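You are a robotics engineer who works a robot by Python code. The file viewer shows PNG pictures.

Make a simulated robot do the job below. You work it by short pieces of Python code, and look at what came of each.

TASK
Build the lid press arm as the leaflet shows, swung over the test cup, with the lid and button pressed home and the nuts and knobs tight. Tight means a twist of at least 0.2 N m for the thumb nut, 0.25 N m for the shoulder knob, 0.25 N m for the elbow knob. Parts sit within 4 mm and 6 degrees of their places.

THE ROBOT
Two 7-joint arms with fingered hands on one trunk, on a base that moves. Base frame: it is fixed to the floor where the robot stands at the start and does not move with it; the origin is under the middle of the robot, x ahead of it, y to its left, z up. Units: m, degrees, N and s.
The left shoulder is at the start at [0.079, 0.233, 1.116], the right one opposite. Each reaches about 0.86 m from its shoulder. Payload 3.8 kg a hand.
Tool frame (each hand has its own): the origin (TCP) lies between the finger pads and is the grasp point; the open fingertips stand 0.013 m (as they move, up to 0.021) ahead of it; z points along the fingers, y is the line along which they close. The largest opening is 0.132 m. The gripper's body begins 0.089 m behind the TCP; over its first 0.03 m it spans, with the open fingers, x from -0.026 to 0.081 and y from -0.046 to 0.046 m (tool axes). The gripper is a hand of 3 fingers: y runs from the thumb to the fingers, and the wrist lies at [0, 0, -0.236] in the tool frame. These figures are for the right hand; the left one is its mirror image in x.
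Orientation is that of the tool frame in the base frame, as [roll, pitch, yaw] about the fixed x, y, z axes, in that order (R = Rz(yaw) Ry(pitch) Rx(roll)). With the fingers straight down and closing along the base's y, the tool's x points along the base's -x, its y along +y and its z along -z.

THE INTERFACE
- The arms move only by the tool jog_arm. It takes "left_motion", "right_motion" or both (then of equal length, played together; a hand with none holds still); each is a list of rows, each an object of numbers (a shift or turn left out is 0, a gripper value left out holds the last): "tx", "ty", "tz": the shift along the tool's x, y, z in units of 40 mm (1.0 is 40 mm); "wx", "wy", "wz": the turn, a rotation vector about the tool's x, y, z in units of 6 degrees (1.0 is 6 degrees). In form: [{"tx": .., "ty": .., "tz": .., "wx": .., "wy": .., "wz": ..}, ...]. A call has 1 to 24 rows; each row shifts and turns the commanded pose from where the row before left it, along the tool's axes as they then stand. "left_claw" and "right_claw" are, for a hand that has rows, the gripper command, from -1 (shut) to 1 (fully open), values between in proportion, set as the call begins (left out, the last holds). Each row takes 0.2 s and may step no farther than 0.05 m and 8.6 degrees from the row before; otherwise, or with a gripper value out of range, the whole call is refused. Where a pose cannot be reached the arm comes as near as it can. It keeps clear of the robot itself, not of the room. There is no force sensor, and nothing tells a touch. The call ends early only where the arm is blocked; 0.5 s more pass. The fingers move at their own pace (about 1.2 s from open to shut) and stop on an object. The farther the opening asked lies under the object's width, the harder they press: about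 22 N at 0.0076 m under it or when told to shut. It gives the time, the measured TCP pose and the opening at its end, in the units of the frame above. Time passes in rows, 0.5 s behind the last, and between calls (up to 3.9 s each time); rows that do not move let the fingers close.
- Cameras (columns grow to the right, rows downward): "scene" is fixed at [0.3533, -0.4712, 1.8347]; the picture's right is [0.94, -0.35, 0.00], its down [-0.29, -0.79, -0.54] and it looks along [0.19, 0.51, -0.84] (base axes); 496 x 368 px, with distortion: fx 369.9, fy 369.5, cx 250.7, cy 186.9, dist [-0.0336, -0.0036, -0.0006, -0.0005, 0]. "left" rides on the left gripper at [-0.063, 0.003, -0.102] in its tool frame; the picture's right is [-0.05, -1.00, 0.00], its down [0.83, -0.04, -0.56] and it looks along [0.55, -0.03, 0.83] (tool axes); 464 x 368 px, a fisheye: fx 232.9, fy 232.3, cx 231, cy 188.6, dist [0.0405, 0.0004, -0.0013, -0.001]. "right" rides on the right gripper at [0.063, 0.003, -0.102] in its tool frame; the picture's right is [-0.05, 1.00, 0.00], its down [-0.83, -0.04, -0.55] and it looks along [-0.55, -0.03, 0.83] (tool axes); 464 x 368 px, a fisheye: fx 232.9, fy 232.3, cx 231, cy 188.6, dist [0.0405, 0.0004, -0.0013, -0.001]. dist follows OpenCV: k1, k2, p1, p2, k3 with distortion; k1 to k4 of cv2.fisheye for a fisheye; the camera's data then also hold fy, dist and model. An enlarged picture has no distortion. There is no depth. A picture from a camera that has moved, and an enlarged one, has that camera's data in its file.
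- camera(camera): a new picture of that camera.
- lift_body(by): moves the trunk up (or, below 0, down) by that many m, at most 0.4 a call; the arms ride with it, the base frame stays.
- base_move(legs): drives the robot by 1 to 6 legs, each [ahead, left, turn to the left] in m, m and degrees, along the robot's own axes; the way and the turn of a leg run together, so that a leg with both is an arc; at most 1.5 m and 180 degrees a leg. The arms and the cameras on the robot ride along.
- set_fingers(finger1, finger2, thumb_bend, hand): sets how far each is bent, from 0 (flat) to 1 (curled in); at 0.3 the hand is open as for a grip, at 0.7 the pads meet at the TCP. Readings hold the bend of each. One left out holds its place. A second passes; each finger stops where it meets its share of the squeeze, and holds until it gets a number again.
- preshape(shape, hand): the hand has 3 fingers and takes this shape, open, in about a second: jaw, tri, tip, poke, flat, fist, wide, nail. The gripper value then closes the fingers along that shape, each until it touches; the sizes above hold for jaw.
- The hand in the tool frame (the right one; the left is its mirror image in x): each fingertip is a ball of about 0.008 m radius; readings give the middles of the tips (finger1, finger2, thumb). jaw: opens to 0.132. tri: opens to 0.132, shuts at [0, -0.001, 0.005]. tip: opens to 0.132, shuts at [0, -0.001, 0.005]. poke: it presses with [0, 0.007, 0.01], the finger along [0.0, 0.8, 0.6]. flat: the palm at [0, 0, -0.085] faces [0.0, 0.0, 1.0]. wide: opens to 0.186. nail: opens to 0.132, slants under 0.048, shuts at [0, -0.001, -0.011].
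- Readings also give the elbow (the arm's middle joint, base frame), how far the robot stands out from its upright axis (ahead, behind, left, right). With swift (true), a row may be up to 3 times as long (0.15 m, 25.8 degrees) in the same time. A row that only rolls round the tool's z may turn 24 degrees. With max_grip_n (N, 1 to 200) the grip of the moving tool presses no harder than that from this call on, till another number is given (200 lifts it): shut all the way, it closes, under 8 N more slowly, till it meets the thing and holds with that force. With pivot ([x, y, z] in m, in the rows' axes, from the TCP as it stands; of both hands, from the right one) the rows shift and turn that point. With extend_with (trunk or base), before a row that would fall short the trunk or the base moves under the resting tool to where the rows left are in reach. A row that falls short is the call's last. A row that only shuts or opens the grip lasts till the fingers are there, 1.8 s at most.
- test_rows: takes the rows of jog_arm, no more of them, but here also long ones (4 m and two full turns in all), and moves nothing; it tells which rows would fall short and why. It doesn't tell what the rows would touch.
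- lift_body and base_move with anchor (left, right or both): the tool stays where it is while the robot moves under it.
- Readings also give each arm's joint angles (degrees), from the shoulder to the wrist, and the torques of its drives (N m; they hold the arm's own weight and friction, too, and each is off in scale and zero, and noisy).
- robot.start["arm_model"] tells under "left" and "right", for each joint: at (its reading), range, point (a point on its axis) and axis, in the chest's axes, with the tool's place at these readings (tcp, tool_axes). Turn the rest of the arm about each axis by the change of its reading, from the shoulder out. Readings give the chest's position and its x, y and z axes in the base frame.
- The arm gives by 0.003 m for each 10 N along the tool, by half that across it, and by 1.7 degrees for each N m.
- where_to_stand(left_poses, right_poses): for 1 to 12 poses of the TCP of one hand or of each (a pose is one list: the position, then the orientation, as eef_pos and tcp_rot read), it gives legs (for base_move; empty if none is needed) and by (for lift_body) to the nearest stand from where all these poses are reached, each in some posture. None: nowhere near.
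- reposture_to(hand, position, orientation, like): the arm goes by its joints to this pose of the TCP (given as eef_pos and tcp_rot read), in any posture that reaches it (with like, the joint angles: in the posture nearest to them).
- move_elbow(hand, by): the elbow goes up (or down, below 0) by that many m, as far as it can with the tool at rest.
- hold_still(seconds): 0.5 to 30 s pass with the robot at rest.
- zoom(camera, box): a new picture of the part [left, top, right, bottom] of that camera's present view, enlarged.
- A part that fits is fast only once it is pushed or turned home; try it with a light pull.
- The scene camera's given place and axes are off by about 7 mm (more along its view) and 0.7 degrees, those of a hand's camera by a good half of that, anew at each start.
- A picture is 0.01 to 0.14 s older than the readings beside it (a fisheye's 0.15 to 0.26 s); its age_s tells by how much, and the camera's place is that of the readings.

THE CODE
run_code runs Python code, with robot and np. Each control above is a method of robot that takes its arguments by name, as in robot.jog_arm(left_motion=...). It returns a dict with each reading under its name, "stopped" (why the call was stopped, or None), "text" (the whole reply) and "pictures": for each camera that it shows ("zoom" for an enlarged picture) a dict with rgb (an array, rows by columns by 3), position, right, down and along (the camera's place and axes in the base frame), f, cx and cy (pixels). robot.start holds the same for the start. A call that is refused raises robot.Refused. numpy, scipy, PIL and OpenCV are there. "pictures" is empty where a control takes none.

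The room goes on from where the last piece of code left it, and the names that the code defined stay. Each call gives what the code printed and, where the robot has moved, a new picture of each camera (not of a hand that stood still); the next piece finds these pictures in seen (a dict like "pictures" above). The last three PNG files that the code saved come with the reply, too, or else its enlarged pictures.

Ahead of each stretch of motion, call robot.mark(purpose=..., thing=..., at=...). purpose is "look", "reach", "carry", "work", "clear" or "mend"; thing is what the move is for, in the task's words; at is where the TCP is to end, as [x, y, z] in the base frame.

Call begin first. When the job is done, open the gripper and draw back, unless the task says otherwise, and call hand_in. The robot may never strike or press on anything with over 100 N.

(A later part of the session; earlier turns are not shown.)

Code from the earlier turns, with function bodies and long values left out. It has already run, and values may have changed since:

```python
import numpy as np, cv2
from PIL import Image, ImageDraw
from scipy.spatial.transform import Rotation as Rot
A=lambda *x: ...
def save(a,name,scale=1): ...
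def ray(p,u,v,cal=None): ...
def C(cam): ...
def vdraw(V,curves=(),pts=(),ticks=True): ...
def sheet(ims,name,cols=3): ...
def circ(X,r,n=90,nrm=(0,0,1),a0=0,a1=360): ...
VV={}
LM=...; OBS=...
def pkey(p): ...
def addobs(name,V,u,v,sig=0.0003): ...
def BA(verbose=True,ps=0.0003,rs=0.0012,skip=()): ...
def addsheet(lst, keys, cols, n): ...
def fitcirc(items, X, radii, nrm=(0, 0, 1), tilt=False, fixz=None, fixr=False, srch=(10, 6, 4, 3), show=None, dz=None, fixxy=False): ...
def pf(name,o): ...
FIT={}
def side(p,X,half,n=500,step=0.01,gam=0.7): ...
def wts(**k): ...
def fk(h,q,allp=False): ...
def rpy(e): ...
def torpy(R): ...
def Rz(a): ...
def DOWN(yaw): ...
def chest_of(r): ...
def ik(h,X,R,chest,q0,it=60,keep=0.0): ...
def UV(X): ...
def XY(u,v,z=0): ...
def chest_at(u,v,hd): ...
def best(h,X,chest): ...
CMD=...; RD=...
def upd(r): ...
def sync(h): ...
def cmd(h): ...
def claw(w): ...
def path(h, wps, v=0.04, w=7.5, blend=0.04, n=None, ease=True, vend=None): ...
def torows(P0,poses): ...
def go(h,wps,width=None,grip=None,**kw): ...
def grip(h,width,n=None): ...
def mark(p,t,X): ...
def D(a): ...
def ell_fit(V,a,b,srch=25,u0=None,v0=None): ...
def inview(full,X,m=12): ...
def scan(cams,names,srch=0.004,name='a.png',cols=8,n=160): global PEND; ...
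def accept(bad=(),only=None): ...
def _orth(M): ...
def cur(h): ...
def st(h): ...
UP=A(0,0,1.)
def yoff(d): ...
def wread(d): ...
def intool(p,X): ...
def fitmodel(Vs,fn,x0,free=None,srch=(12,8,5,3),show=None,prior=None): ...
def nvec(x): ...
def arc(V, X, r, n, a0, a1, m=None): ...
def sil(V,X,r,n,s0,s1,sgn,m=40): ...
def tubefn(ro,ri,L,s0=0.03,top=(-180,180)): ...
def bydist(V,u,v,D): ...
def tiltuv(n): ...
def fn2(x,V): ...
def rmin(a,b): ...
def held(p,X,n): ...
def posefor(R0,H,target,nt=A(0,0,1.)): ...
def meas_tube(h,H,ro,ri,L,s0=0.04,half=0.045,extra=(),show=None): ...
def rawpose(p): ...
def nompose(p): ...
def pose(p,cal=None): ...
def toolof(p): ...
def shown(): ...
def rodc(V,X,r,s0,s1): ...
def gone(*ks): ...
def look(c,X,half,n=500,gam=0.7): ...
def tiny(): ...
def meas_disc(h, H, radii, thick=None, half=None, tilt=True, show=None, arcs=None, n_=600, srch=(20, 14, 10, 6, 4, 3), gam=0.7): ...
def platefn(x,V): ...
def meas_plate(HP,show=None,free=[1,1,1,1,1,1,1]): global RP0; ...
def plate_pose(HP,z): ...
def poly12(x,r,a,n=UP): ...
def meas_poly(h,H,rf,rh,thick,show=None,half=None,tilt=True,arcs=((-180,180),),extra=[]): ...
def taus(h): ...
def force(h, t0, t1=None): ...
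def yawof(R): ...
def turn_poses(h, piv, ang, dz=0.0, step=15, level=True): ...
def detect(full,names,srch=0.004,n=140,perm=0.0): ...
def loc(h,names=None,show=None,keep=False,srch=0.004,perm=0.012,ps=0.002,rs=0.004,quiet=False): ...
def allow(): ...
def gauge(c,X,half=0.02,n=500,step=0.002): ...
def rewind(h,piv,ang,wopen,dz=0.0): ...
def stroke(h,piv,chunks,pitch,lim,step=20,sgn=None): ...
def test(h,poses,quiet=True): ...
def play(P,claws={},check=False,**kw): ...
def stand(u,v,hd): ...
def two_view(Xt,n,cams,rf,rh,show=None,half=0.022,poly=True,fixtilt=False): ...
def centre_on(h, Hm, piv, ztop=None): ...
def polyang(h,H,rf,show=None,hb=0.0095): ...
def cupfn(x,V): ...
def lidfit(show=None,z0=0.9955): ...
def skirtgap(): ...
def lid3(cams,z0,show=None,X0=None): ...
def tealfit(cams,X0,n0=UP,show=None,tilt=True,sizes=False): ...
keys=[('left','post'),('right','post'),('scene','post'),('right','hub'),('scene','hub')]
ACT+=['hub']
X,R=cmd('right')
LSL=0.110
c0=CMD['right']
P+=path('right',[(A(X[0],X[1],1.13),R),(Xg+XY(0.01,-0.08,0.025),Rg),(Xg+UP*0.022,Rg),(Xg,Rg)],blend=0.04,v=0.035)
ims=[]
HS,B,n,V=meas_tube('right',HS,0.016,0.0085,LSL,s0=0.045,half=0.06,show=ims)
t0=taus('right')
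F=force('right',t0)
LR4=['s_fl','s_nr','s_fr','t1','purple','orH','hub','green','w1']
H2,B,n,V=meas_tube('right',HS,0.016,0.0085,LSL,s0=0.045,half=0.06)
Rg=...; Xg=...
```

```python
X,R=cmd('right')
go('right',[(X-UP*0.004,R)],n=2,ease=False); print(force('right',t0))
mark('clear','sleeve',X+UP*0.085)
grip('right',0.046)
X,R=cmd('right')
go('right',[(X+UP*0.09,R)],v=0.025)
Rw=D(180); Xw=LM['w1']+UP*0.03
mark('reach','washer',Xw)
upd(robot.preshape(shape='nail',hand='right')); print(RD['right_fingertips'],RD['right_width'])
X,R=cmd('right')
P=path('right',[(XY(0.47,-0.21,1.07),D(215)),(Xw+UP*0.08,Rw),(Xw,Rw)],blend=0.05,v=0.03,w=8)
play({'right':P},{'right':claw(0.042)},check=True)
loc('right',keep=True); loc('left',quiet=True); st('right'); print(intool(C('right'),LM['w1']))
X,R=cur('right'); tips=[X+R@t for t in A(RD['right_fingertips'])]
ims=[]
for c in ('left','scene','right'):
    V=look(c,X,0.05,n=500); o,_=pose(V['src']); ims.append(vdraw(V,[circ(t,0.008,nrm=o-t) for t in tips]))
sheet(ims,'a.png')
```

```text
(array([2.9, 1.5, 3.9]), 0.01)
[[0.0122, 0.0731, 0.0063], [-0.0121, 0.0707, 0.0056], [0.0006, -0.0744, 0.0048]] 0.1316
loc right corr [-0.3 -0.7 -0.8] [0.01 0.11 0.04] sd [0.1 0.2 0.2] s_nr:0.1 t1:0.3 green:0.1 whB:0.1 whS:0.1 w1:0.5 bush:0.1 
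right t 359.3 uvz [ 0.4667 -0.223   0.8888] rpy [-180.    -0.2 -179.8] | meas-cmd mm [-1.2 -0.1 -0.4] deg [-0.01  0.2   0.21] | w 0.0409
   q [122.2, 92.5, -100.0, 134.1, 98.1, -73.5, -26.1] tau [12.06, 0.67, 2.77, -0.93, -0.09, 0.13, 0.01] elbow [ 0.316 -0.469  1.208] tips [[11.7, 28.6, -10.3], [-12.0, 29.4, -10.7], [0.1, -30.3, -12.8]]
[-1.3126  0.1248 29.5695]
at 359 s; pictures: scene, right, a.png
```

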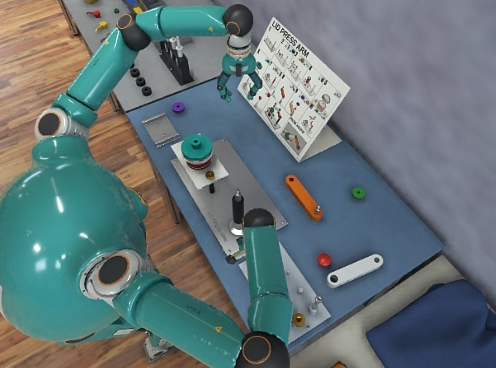

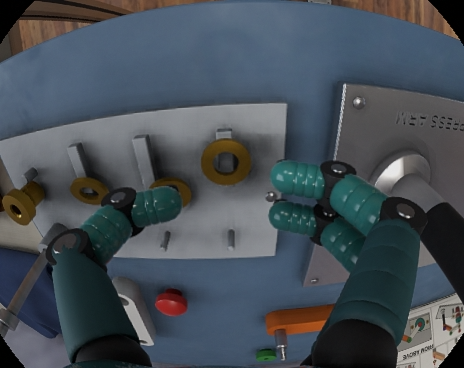

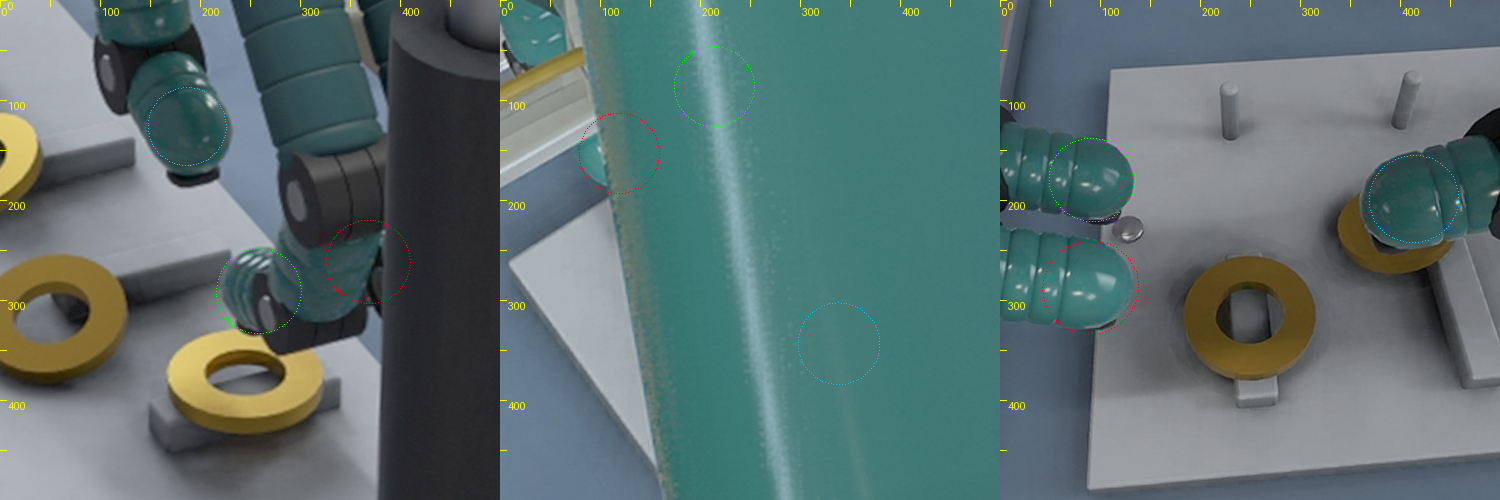

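```python
p=C('right'); X,R=toolof(p)
def onx(p,uv,x0):
    o,d=ray(p,*uv); X,R=toolof(p); o=R.T@(o-X); d=R.T@d; return ((o+d*(x0-o[0])/d[0])*1000).round(1)
print('thumb DIP',onx(p,(119,196),0.0095),'PIP',onx(p,(67,242),0.0105),'f1 DIP',onx(p,(339,169),0.021),'PIP',onx(p,(404,212),0.022))
ims=[]
V=look('right',X+R@A(0,-0.04,-0.012),0.028,n=500); ims.append(vdraw(V))
V2=look('right',X+R@A(0.0,0.038,-0.01),0.028,n=500); ims.append(vdraw(V2))
V3=look('left',X+R@A(0.0,0.0,-0.01),0.045,n=500); ims.append(vdraw(V3))
sheet(ims,'a.png')
# washers 2 and 3 anew
for k in ('w2','w3'):
    X0=FIT[k]['X']+A(-0.001,0,-0.003); Vs=[look(c,X0,0.025) for c in ('right','left')]
    o=fitcirc([(V,i,0,360) for V in Vs for i in (0,1)],X0,[0.016,0.0085],FIT[k]['n'],tilt=True,fixr=True,srch=(20,14,10,6,4,3)); pf(k,o); print(UV(o['X']),UV(o['n'])); FIT[k+'b']=o
```

```text
thumb DIP [  9.5 -49.6 -17.1] PIP [ 10.5 -60.4 -49.2] f1 DIP [ 21.   48.5 -22.6] PIP [ 22.   59.8 -53.6]
w2 X [ 0.535  -0.167   0.8563] d mm [32. 17.] n [0.181 0.276 0.944] tilt 19.3 med 0.76
[ 0.4937 -0.2653  0.8563] [0.2302 0.2363 0.944 ]
w3 X [ 0.5409 -0.2334  0.857 ] d mm [32. 17.] n [0.341 0.123 0.932] tilt 21.2 med 0.45
[ 0.4869 -0.3316  0.857 ] [0.3578 0.0566 0.9321]
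at 359 s; pictures: a.png
```

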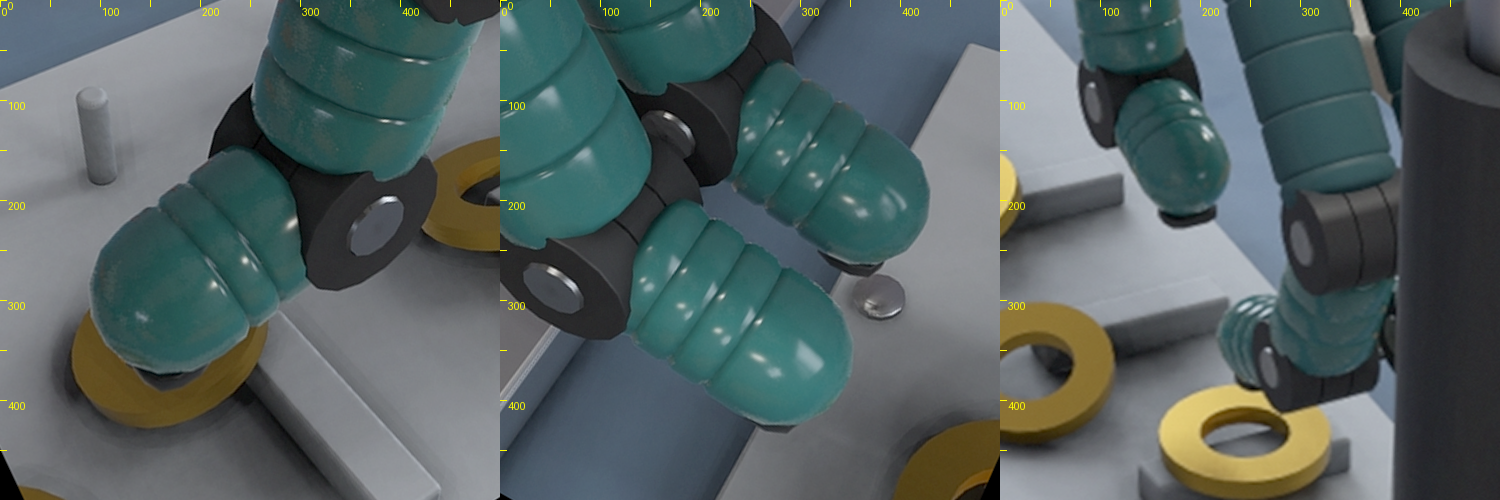

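```python
upd(robot.preshape(shape='tip',hand='right')); print(RD['right_fingertips'],RD['right_width'])
sync('right'); X,R=cmd('right')
Rw=rmin(A(0,0,1.),A(0,0,1.))@D(180)@Rot.from_euler('x',-1.6,degrees=True).as_matrix()
print('thumb-finger height diff',(Rw@A(0,-0.024,0.004))[2]-(Rw@A(0,0.021,0.0053))[2])
Xw=LM['w1']+UP*0.018-Rw[:,1]*0.0015
play({'right':path('right',[(Xw,Rw)],n=4)},{'right':claw(0.040)})
loc('right',['s_nr','t1','green','whB','whS','w1','bush','s_fr']); loc('left',quiet=True); st('right'); print(intool(C('right'),LM['w1']),RD['right_bend'])
X,R=cur('right'); tips=[X+R@t for t in A(RD['right_fingertips'])]
ims=[]
for c in ('left','right'):
    V=look(c,X,0.05,n=600); o,_=pose(V['src']); ims.append(vdraw(V,[circ(t,0.008,nrm=o-t) for t in tips]))
sheet(ims,'a.png')
```

```text
[[0.0118, 0.0703, 0.0053], [-0.0122, 0.0695, 0.006], [0.0008, -0.0722, 0.0045]] 0.1298
thumb-finger height diff 4.301940699185606e-05
loc right corr [-0.3 -0.6 -1.5] [0.01 0.04 0.01] sd [0.2 0.4 0.4] s_nr:0.0 t1:0.0 whS:0.0 
right t 361.5 uvz [ 0.4682 -0.2244  0.8768] rpy [178.4   0.1 179.8] | meas-cmd mm [ 0.3 -0.1 -0.4] deg [ 0.03 -0.09 -0.23] | w 0.0647
   q [123.6, 93.4, -104.3, 133.9, 97.1, -69.7, -27.3] tau [11.58, -0.23, 3.11, -0.64, -0.09, 0.0, -0.03] elbow [ 0.314 -0.47   1.206] tips [[12.1, 34.6, 5.1], [-11.9, 32.9, 4.9], [0.6, -45.6, 4.2]]
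[ 0.3122  1.0678 17.6063] [0.54, 0.55, 0.47]
at 362 s; pictures: scene, right, a.png
```

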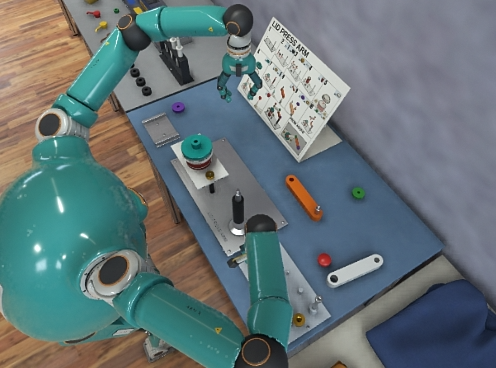

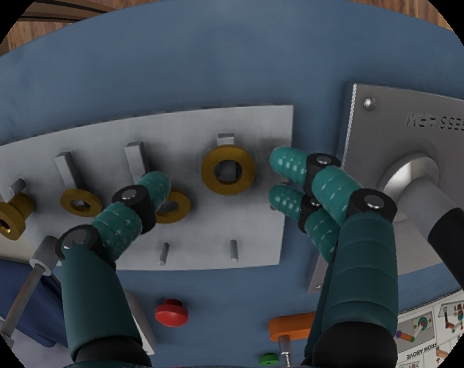

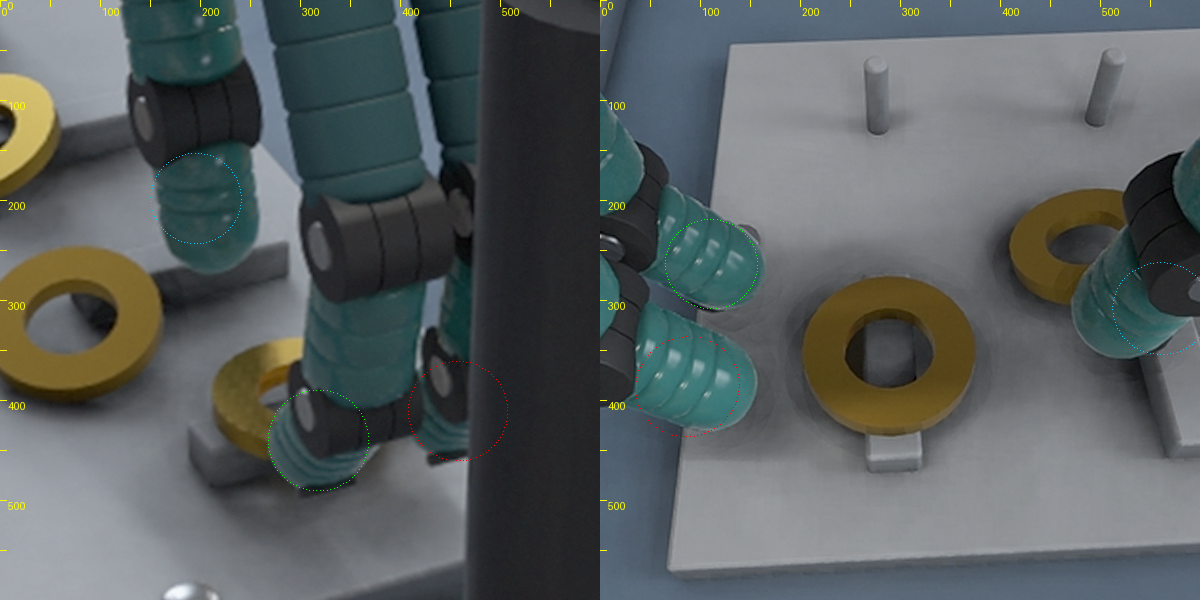

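```python
import glob,inspect
fs=sorted(glob.glob('lib*.py')); print([(f,len(open(f).read())) for f in fs])
import re
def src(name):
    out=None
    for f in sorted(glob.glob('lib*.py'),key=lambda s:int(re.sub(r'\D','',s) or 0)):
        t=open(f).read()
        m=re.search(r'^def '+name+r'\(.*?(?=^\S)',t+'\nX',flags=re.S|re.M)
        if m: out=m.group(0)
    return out
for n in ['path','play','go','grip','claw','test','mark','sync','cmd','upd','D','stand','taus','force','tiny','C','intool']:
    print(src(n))
```

```text
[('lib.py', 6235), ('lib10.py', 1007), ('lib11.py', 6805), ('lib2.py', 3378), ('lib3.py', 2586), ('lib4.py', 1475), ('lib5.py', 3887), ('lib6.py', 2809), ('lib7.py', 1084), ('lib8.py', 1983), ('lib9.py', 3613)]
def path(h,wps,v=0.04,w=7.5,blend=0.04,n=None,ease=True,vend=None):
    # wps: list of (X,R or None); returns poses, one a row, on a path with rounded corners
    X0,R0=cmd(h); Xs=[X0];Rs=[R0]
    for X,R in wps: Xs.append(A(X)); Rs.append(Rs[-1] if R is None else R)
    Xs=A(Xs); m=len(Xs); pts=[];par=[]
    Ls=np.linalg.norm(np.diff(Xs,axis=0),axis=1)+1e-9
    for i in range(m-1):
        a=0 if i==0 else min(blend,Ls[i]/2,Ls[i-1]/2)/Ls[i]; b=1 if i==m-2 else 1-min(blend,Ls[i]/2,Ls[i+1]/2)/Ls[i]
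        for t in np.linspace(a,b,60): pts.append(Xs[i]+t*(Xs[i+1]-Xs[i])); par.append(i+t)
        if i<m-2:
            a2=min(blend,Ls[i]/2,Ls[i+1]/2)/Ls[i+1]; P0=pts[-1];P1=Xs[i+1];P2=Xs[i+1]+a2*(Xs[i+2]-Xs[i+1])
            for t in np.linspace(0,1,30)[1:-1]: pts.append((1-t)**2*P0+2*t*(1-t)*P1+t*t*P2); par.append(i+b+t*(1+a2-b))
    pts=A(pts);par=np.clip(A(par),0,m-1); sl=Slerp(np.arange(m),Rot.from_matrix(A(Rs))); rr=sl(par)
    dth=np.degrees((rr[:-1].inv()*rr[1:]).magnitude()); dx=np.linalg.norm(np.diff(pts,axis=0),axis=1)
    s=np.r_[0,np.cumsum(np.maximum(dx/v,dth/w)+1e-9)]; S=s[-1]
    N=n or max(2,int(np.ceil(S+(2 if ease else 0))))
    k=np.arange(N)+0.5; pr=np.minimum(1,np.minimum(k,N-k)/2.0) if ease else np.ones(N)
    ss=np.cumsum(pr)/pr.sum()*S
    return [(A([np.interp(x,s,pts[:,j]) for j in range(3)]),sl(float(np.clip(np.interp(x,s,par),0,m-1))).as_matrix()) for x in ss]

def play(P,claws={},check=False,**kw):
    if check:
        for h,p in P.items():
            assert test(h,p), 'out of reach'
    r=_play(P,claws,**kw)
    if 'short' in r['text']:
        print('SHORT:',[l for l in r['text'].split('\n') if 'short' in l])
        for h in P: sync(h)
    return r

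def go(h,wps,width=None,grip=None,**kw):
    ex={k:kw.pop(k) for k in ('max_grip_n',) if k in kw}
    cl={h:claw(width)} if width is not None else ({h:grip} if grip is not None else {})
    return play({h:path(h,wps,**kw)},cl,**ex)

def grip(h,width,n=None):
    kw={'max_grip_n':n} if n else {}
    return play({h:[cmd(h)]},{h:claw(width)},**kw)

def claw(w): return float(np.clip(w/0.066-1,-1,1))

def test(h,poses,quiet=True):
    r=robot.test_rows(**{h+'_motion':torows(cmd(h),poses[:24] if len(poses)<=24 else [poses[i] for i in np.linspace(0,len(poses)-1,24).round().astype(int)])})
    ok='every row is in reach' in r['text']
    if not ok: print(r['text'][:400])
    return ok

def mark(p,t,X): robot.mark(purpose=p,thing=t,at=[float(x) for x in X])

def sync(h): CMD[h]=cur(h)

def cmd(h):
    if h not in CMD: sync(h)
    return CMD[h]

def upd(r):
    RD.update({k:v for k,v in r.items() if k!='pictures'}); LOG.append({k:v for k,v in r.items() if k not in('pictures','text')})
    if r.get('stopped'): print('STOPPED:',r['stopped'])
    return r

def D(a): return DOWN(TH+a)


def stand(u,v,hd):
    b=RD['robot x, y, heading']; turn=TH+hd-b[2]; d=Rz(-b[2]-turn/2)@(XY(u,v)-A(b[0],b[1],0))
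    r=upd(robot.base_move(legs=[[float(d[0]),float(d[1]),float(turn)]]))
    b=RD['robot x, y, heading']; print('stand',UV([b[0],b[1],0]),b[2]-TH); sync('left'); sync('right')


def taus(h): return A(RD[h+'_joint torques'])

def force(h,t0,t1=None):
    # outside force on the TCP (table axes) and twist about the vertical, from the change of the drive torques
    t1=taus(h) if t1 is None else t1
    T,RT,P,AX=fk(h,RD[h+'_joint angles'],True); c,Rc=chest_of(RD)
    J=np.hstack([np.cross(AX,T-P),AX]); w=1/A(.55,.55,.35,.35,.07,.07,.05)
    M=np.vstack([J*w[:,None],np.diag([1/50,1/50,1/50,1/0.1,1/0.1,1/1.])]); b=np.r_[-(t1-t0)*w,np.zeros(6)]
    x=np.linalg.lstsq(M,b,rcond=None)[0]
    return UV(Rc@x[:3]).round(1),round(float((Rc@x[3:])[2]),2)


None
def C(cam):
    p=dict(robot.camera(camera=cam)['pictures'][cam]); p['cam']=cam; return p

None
at 362 s; pictures: none, as the robot has not moved
```

```python
st('right'); st('left')
ims=[C(c)['rgb'] for c in ('scene','left','right')]
sheet([np.array(Image.fromarray(i).resize((i.shape[1]*3//2,i.shape[0]*3//2))) for i in ims],'a.png',3)
print(ACT)
```

```text
right t 361.5 uvz [ 0.4682 -0.2244  0.8768] rpy [178.4   0.1 179.8] | meas-cmd mm [ 0.3 -0.1 -0.4] deg [ 0.03 -0.09 -0.23] | w 0.0647
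   q [123.6, 93.4, -104.3, 133.9, 97.1, -69.7, -27.3] tau [11.58, -0.23, 3.11, -0.64, -0.09, 0.0, -0.03] elbow [ 0.314 -0.47   1.206] tips [[12.1, 34.6, 5.1], [-11.9, 32.9, 4.9], [0.6, -45.6, 4.2]]
left t 361.5 uvz [0.6486 0.1715 1.0988] rpy [ 180.     0.2 -121.6] | meas-cmd mm [-1.1  0.9 -0.3] deg [-0.08  0.06 -0.06] | w 0.0465
   q [133.8, 53.8, -80.0, 73.2, -68.5, 104.1, 19.6] tau [13.68, 3.56, 6.17, -1.47, -0.06, -0.01, -0.02] elbow [0.449 0.377 1.249] tips [[-12.2, 30.2, 4.9], [12.0, 29.8, 4.9], [0.6, -30.9, 3.8]]
['s_nl', 's_fl', 's_nr', 's_fr', 't1', 'purple', 'green', 'orH', 'whB', 'whS', 'w1', 'bush', 'stR', 'post', 'stL', 'orP', 'hub']
at 362 s; pictures: none, as the robot has not moved
```

View a.png

```text
The path a.png is not an absolute path, it should start with `/`. Maybe you meant /a.png?
```

```python
import os
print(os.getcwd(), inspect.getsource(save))
ims=[C(c)['rgb'] for c in ('scene','left','right')]
sheet([np.array(Image.fromarray(i).resize((i.shape[1]*5//4,i.shape[0]*5//4))) for i in ims],'b.png',3)
print(glob.glob('*.png'))
```

```text
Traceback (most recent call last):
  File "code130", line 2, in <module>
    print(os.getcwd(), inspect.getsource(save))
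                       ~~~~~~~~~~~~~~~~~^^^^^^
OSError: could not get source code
at 362 s; pictures: none, as the robot has not moved
```

```python
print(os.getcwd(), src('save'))
ims=[C(c)['rgb'] for c in ('scene','left','right')]
sheet([np.array(Image.fromarray(i).resize((i.shape[1]*5//4,i.shape[0]*5//4))) for i in ims],'b.png',3)
print(glob.glob('*.png'))
```

```text
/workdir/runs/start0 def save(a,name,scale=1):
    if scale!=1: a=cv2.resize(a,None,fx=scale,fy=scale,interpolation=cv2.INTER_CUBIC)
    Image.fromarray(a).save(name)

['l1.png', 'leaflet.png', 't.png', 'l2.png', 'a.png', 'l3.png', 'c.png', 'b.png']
at 362 s; pictures: b.png
```

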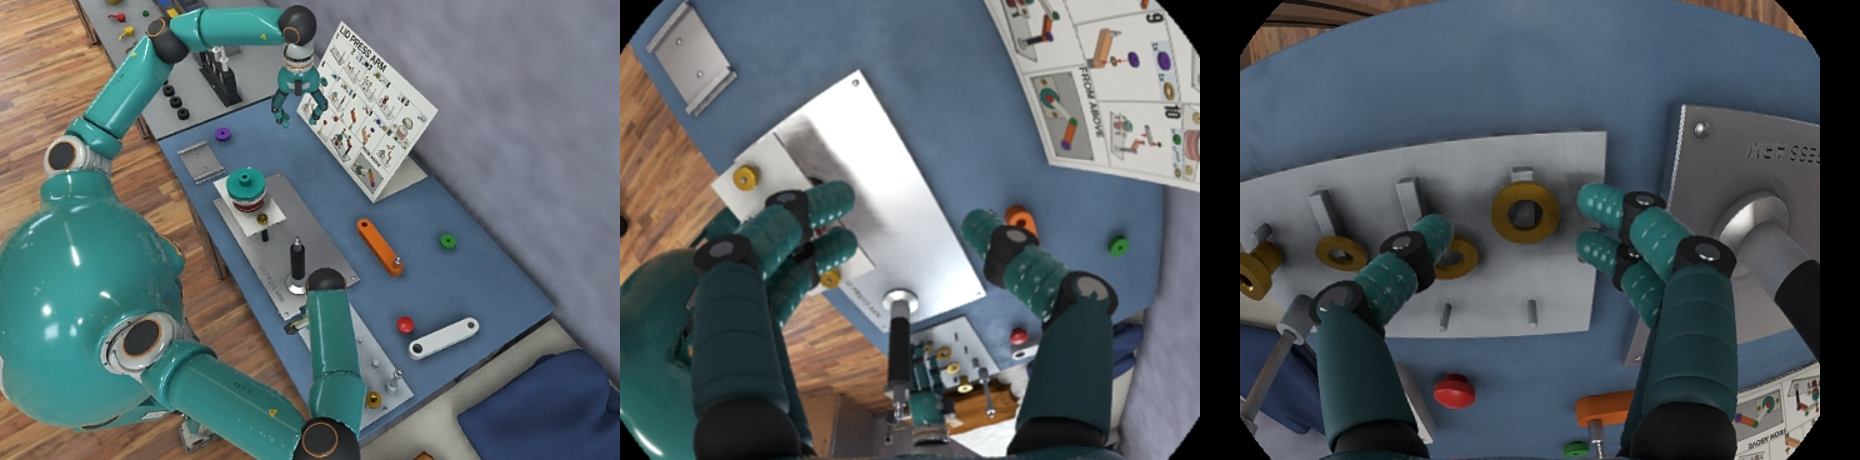

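```python
r=robot.camera(camera='right'); print(r.keys()); print(r['text'][:1500])
print(RD['text'][:2500])
I=Image.open('leaflet.png'); print(I.size); I.save('c.png')
```

```text
dict_keys(['stopped', 'text', 'taken', 'pictures'])
taken
time_s: 361.5
left_eef_pos: [0.6032, 0.2906, 1.0988]
left_tcp_rot: [-180.0, 0.2, -110.6]
left_width: 0.0465
left_shape: jaw
left_bend: [0.57, 0.57, 0.56]
left_fingertips: [[-0.0122, 0.0302, 0.0049], [0.012, 0.0298, 0.0049], [0.0006, -0.0309, 0.0038]]
left_joint angles: [133.8, 53.8, -80.0, 73.2, -68.5, 104.1, 19.6]
left_joint torques: [13.68, 3.56, 6.17, -1.47, -0.06, -0.01, -0.02]
left_elbow: [0.3693, 0.4547, 1.2489]
right_eef_pos: [0.5034, -0.1329, 0.8746]
right_tcp_rot: [178.3, 0.1, -169.3]
right_width: 0.0647
right_shape: tip
right_bend: [0.54, 0.55, 0.47]
right_fingertips: [[0.0121, 0.0346, 0.0051], [-0.0119, 0.0329, 0.0049], [0.0006, -0.0456, 0.0042]]
right_joint angles: [123.6, 93.4, -104.3, 133.9, 97.1, -69.7, -27.3]
right_joint torques: [11.58, -0.23, 3.11, -0.64, -0.09, 0.0, -0.03]
right_elbow: [0.3977, -0.4024, 1.206]
right joints allow a turn about the tool's z of: [200.0, -140.0]
trunk travel left (down, up): [-0.402, 0.08]
robot x, y, heading: [0.0821, 0.0578, 10.7]
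stands out: [0.619, 0.28, 0.406, 0.586]
chest position: [0.1167, 0.0643, 1.1006]
chest axes: [[0.8983, 0.1717, -0.4045], [-0.1877, 0.9822, 0.0001], [0.3973, 0.0759, 0.9145]]
(1500, 1200)
at 362 s; pictures: c.png
```

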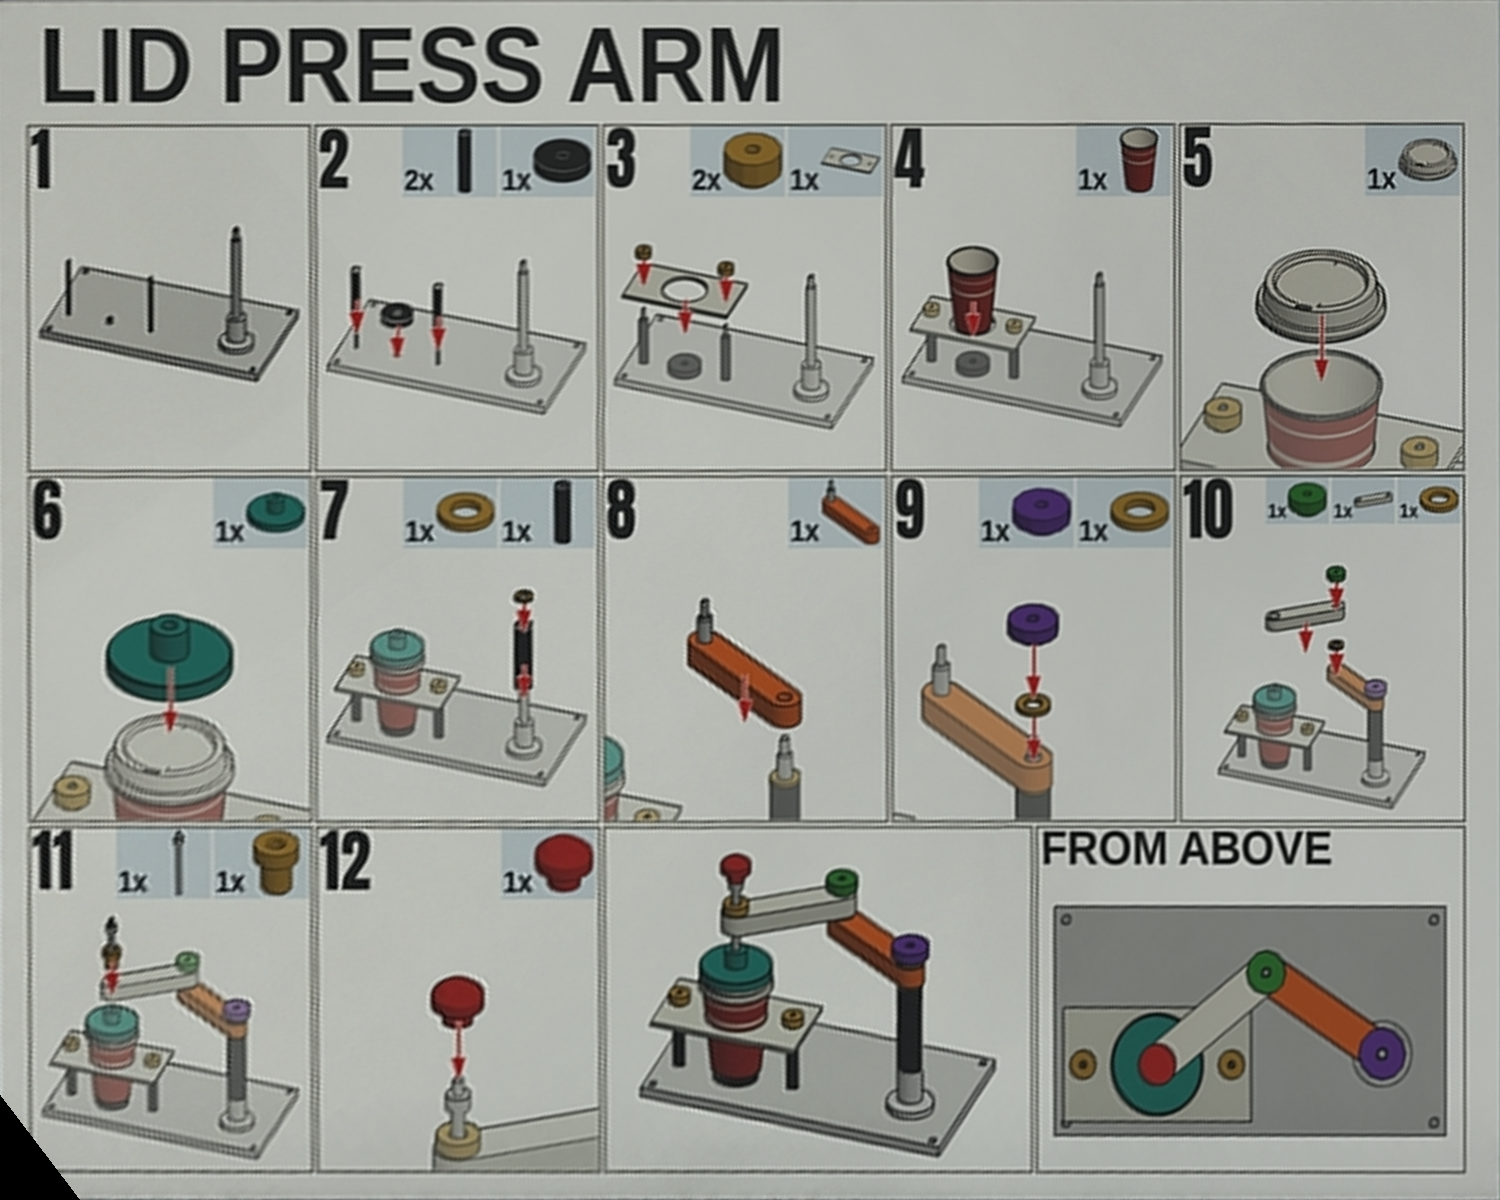

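```python
mark('reach','washer',XY(0.4682,-0.2244,0.8625))
grip('right',0.040); st('right'); print(RD['right_bend'])
```

```text
right t 362.6 uvz [ 0.4682 -0.2243  0.8768] rpy [178.4   0.1 179.8] | meas-cmd mm [ 0.3  0.  -0.4] deg [ 0.03 -0.08 -0.22] | w 0.0383
   q [123.6, 93.4, -104.2, 133.9, 97.1, -69.8, -27.3] tau [12.4, -0.18, 3.05, -1.0, 0.02, -0.01, -0.06] elbow [ 0.314 -0.47   1.206] tips [[12.0, 25.7, 4.6], [-12.4, 27.5, 4.9], [0.0, -28.2, 3.9]]
[0.59, 0.59, 0.58]
at 363 s; pictures: scene, right
```

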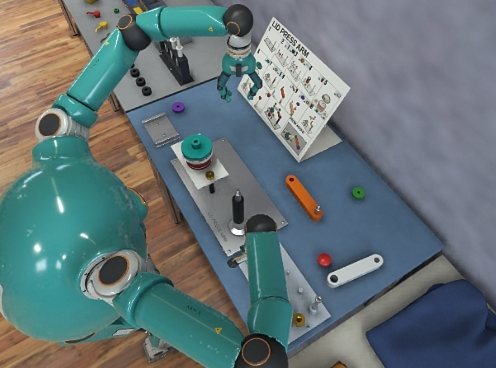

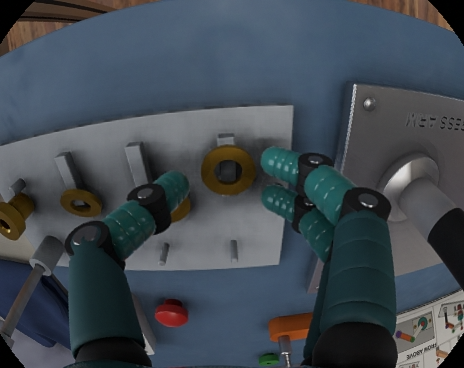

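```python
loc('right',keep=False); sync('right')
p=C('right'); print(intool(p,LM['w1']))
sh=[]
H,Xw,nw,V=meas_disc('right',held(p,LM['w1'],UP),[0.016,0.0085],tilt=False,show=sh)
X,R=cmd('right'); print(UV(X), yoff(0.032))
sheet(sh,'a.png')
```

```text
loc right corr [-0.6  0.6 -2.7] [-0.18 -0.05 -0.09] sd [0.3 0.4 0.5] s_nr:0.1 s_fr:0.2 whS:0.1 
[-0.2195  0.8958 14.9624]
disc top [ 0.4681 -0.2221  0.8582] tilt [-0.  0.] med 0.25
  in tool [-0.4  1.7 16.1] [-0.002  0.025 -1.   ]
[ 0.4677 -0.2241  0.8742] 0.0012076951545867368
at 363 s; pictures: a.png
```

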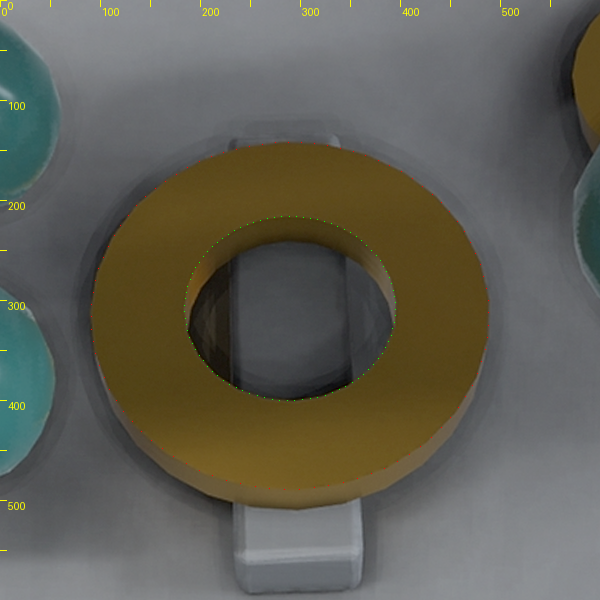

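```python
X,R=cmd('right'); t0=taus('right')
Xg=X+R@A(-0.0003,0.0003,0)-UP*0.0132
mark('reach','washer',Xg)
go('right',[(Xg,R)],v=0.008); st('right'); print(force('right',t0))
p=C('right'); sh=[]
H,Xw,nw,V=meas_disc('right',held(p,LM['w1'],UP),[0.016,0.0085],tilt=False,show=sh,half=0.034)
sheet(sh,'a.png')
```

```text
right t 363.6 uvz [ 0.4689 -0.2235  0.8638] rpy [178.4   0.1 179.9] | meas-cmd mm [1.  0.3 2.8] deg [0.18 0.07 0.21] | w 0.0384
   q [121.8, 92.4, -104.8, 133.8, 95.1, -68.2, -26.4] tau [11.52, 0.03, 2.72, -0.32, 0.01, -0.01, 0.09] elbow [ 0.319 -0.472  1.2  ] tips [[12.3, 27.9, 5.0], [-12.2, 27.3, 5.0], [-0.3, -28.8, 4.1]]
(array([ 0.2, -0.4,  2.1]), 0.14)
disc top [ 0.4688 -0.2225  0.8588] tilt [0. 0.] med 0.24
  in tool [0.1 0.9 5.1] [-0.001  0.028 -1.   ]
at 364 s; pictures: scene, right, a.png
```

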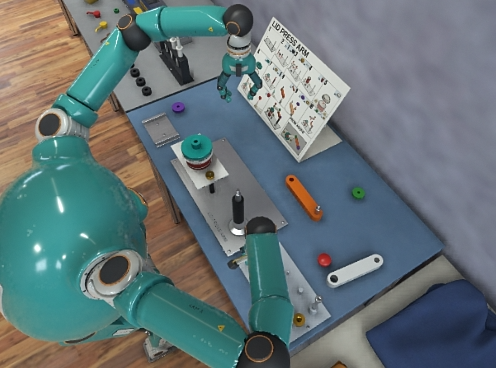

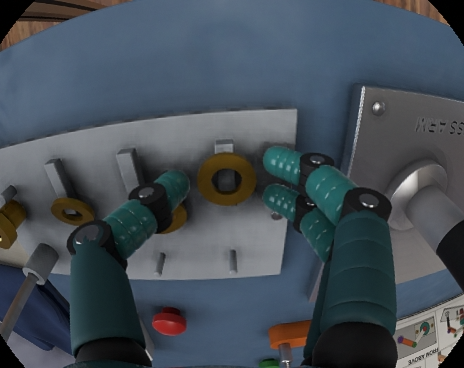

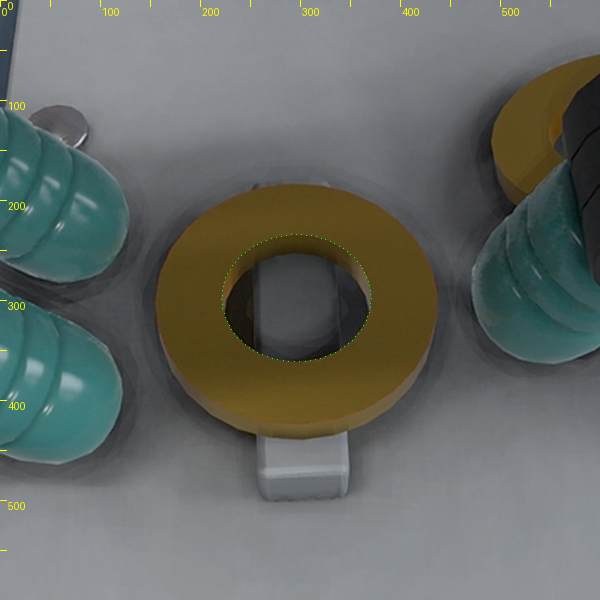

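```python
X,R=cmd('right')
go('right',[(X-UP*0.002,R)],v=0.004,ease=False); st('right'); print(force('right',t0))
p=C('right'); sh=[]
H,Xw,nw,V=meas_disc('right',held(p,LM['w1'],UP),[0.016,0.0085],tilt=False,show=sh,half=0.034)
if H[0][2]<0.0042:
    play({'right':[cmd('right')]},{'right':-1},max_grip_n=7); st('right'); print(force('right',t0))
    H,Xw,nw,V=meas_disc('right',H,[0.016,0.0085],tilt=True,show=sh,half=0.034)
sheet(sh,'a.png')
```

```text
right t 364.5 uvz [ 0.4694 -0.2245  0.8624] rpy [178.6   0.2 179.7] | meas-cmd mm [ 1.4 -0.7  3.4] deg [-0.09 -0.05  0.06] | w 0.0395
   q [121.7, 92.3, -104.8, 133.9, 94.7, -68.3, -26.3] tau [9.57, -0.29, 1.5, -0.64, 0.04, 0.14, 0.04] elbow [ 0.318 -0.468  1.199] tips [[12.3, 27.9, 5.0], [-12.2, 27.3, 5.0], [0.3, -28.6, 3.7]]
(array([-0.2, -0.8,  7.9]), 0.1)
disc top [ 0.4692 -0.2228  0.8592] tilt [-0. -0.] med 0.25
  in tool [0.2 1.7 3.3] [-0.003  0.024 -1.   ]
right t 365.9 uvz [ 0.4678 -0.2245  0.8634] rpy [178.9   0.2 179.7] | meas-cmd mm [-0.2 -0.7  4.4] deg [-0.33 -0.06  0.  ] | w 0.0248
   q [121.8, 92.3, -104.8, 133.9, 94.7, -68.5, -26.2] tau [9.43, 0.1, 2.28, -0.72, 0.33, 0.77, -0.02] elbow [ 0.318 -0.468  1.199] tips [[11.6, 16.8, 5.1], [-11.6, 17.4, 4.3], [-0.1, -22.9, 3.9]]
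(array([-0.5, -3.3,  7.3]), 0.05)
disc top [ 0.4674 -0.2248  0.8608] tilt [-5.58  1.06] med 0.54
  in tool [ 0.4 -0.4  2.6] [ 0.094  0.037 -0.995]
at 366 s; pictures: scene, right, a.png
```

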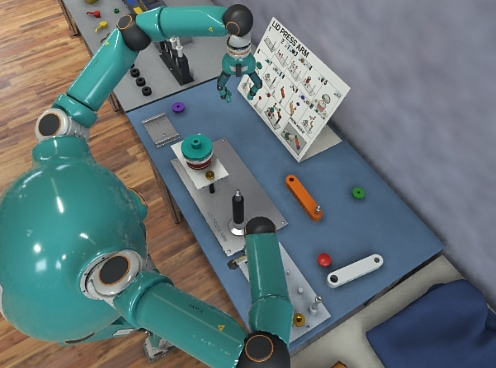

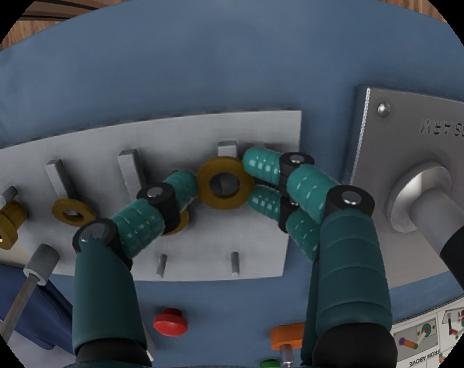

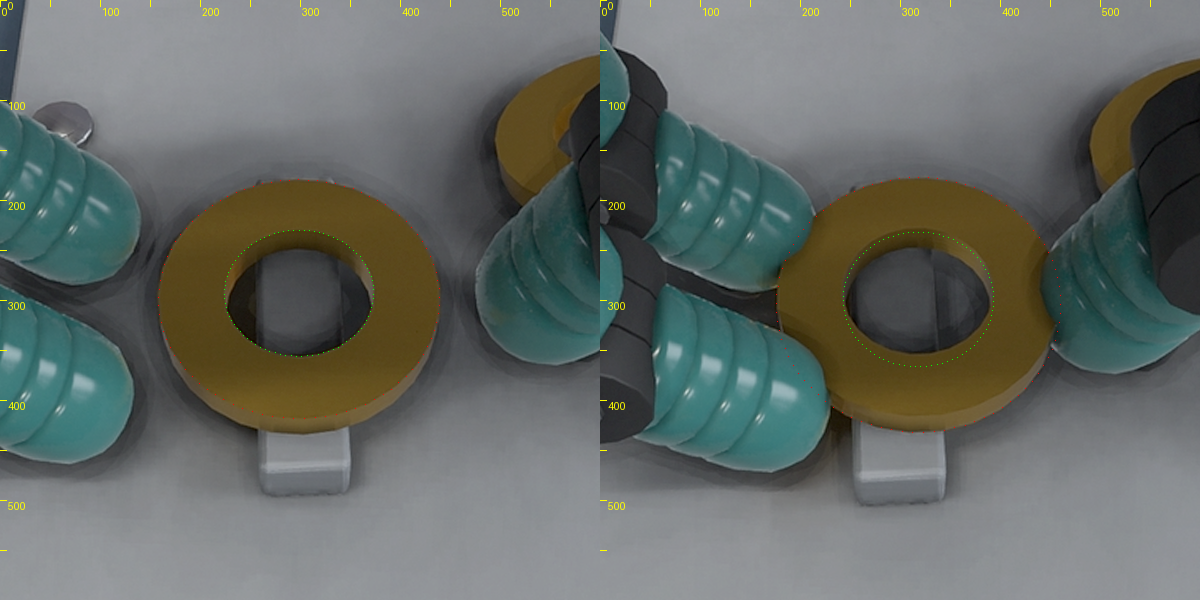

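```python
gone('w1')
X,R=cmd('right')
PT=LM['post'].copy(); print(UV(PT))
mark('carry','washer',PT+UP*0.018)
go('right',[(X+UP*0.034,R)],v=0.008); st('right')
sh=[]
H,Xw,nw,V=meas_disc('right',(A(0,-0.0003,0.003),A(0,0.02,-1)),[0.016,0.0085],tilt=True,show=sh,half=0.026,arcs={0:[(-45,35),(135,225)]},srch=(14,10,6,4,3))
sh.append(V['rgb'])
sheet(sh,'a.png')
```

```text
[ 0.4938 -0.083   1.0594]
right t 367.7 uvz [ 0.4661 -0.224   0.8948] rpy [178.4   0.  179.8] | meas-cmd mm [-1.9 -0.1  1.8] deg [0.17 0.1  0.08] | w 0.025
   q [124.9, 94.4, -101.6, 134.0, 100.0, -72.6, -27.9] tau [12.58, 0.46, 3.23, -1.32, -0.01, -0.01, -0.04] elbow [ 0.308 -0.475  1.207] tips [[11.6, 16.8, 5.1], [-11.6, 17.4, 4.3], [-0.1, -22.9, 3.9]]
disc top [ 0.467  -0.2242  0.892 ] tilt [ 0.43 -0.31] med 0.26
  in tool [-0.9 -0.3  2.8] [-0.008  0.023 -1.   ]
at 368 s; pictures: scene, right, a.png
```

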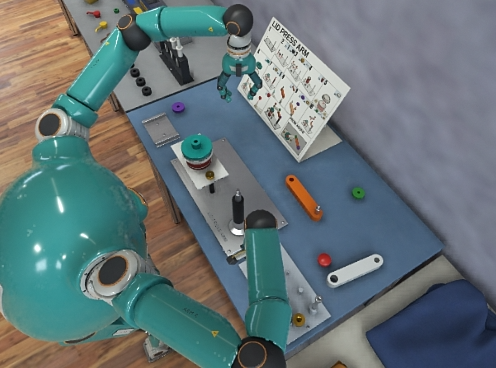

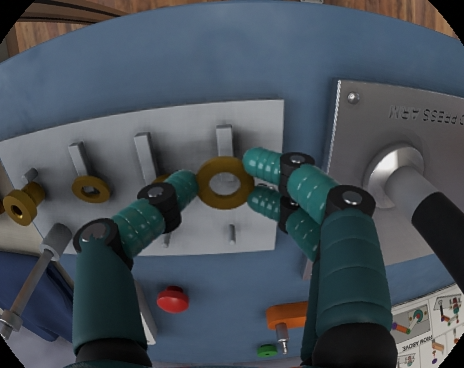

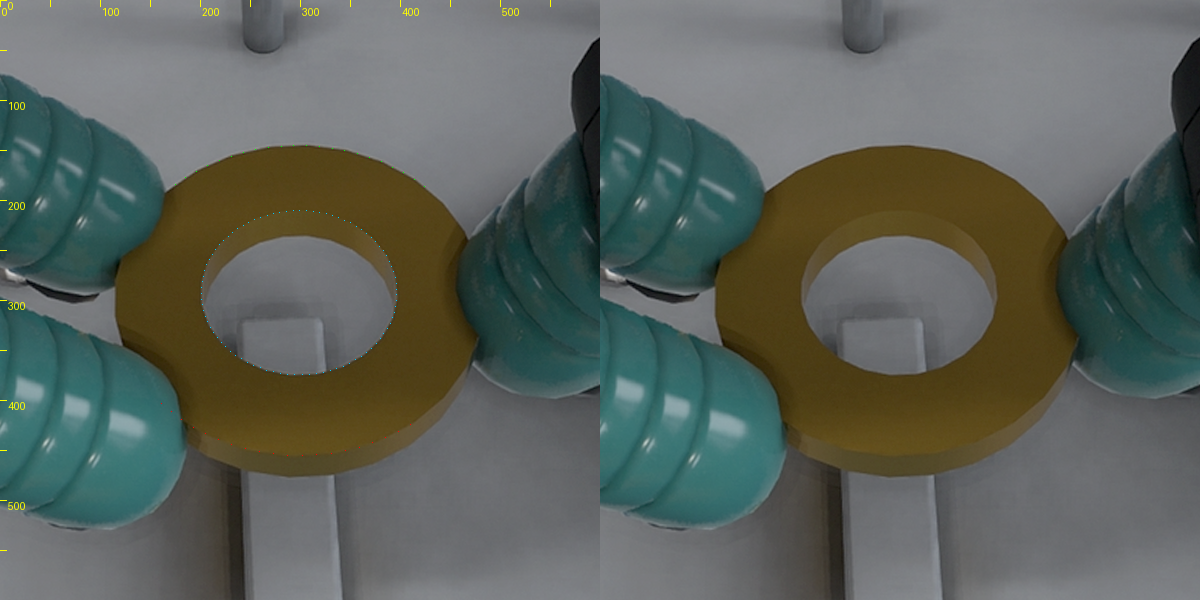

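```python
Hw=H
X,R=cmd('right')
Xt,Rt=posefor(R,Hw,PT+UP*0.011)
wps=[(A(X[0],X[1],1.06),R),(Xt+UP*0.02+XY(0,-0.03,0),Rt),(Xt+UP*0.016,Rt),(Xt,Rt)]
P=path('right',wps,v=0.04,blend=0.05)
print(len(P),[UV(p[0]).round(3).tolist() for p in P])
mark('carry','washer',Xt)
play({'right':P},check=True); st('right')
loc('right',keep=False); loc('left',keep=False)
sh=[]
H,Xw,nw,V=meas_disc('right',Hw,[0.016,0.0085],tilt=True,show=sh,half=0.03,arcs={0:[(-45,35),(135,225)]},srch=(14,10,6,4,3))
sh[0]=vdraw(V,[circ(PT,0.005),circ(PT-UP*0.018,0.0078),circ(Xw,0.0085)])
VL=look('left',PT,0.04,n=600); sh.append(vdraw(VL,[circ(PT,0.005),circ(PT-UP*0.018,0.0078),circ(Xw,0.016)]))
print((UV(Xw-PT)*1000).round(1))
sheet(sh,'a.png')
```

```text
10 [[0.468, -0.224, 0.903], [0.468, -0.224, 0.932], [0.468, -0.224, 0.972], [0.468, -0.224, 1.011], [0.47, -0.214, 1.049], [0.477, -0.183, 1.072], [0.485, -0.146, 1.083], [0.492, -0.109, 1.092], [0.493, -0.083, 1.083], [0.493, -0.083, 1.073]]
right t 370.2 uvz [ 0.4917 -0.0838  1.0756] rpy [178.3   0.1 179.8] | meas-cmd mm [-1.1 -1.   2.3] deg [0.38 0.33 0.08] | w 0.0248
   q [144.7, 70.2, -88.8, 114.0, 124.4, -89.1, -16.9] tau [15.21, 0.61, 2.83, -3.45, -0.05, 0.12, -0.07] elbow [ 0.381 -0.364  1.295] tips [[11.6, 16.8, 5.1], [-11.6, 17.4, 4.3], [-0.1, -22.9, 3.9]]
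loc right corr [ 0.4  0.9 -0.4] [-0.09  0.08  0.  ] sd [0.2 0.2 0.1] s_nl:0.2 s_fl:0.3 s_nr:0.0 t1:0.2 green:0.1 orH:0.0 whB:0.1 bush:0.2 stR:0.0 post:0.2 hub:0.1 
loc left corr [-1.3 -0.4 -1.9] [ 0.11 -0.02 -0.01] sd [0.3 0.2 0.3] s_fl:0.0 s_nr:0.1 s_fr:0.1 t1:0.1 green:0.1 orH:0.1 whB:0.0 bush:0.2 stR:0.1 stL:0.0 
disc top [ 0.493  -0.0832  1.0725] tilt [ 0.67 -0.23] med 0.25
  in tool [-1.  -0.2  2.6] [-0.013  0.024 -1.   ]
[-0.8 -0.2 13. ]
at 370 s; pictures: scene, right, a.png
```

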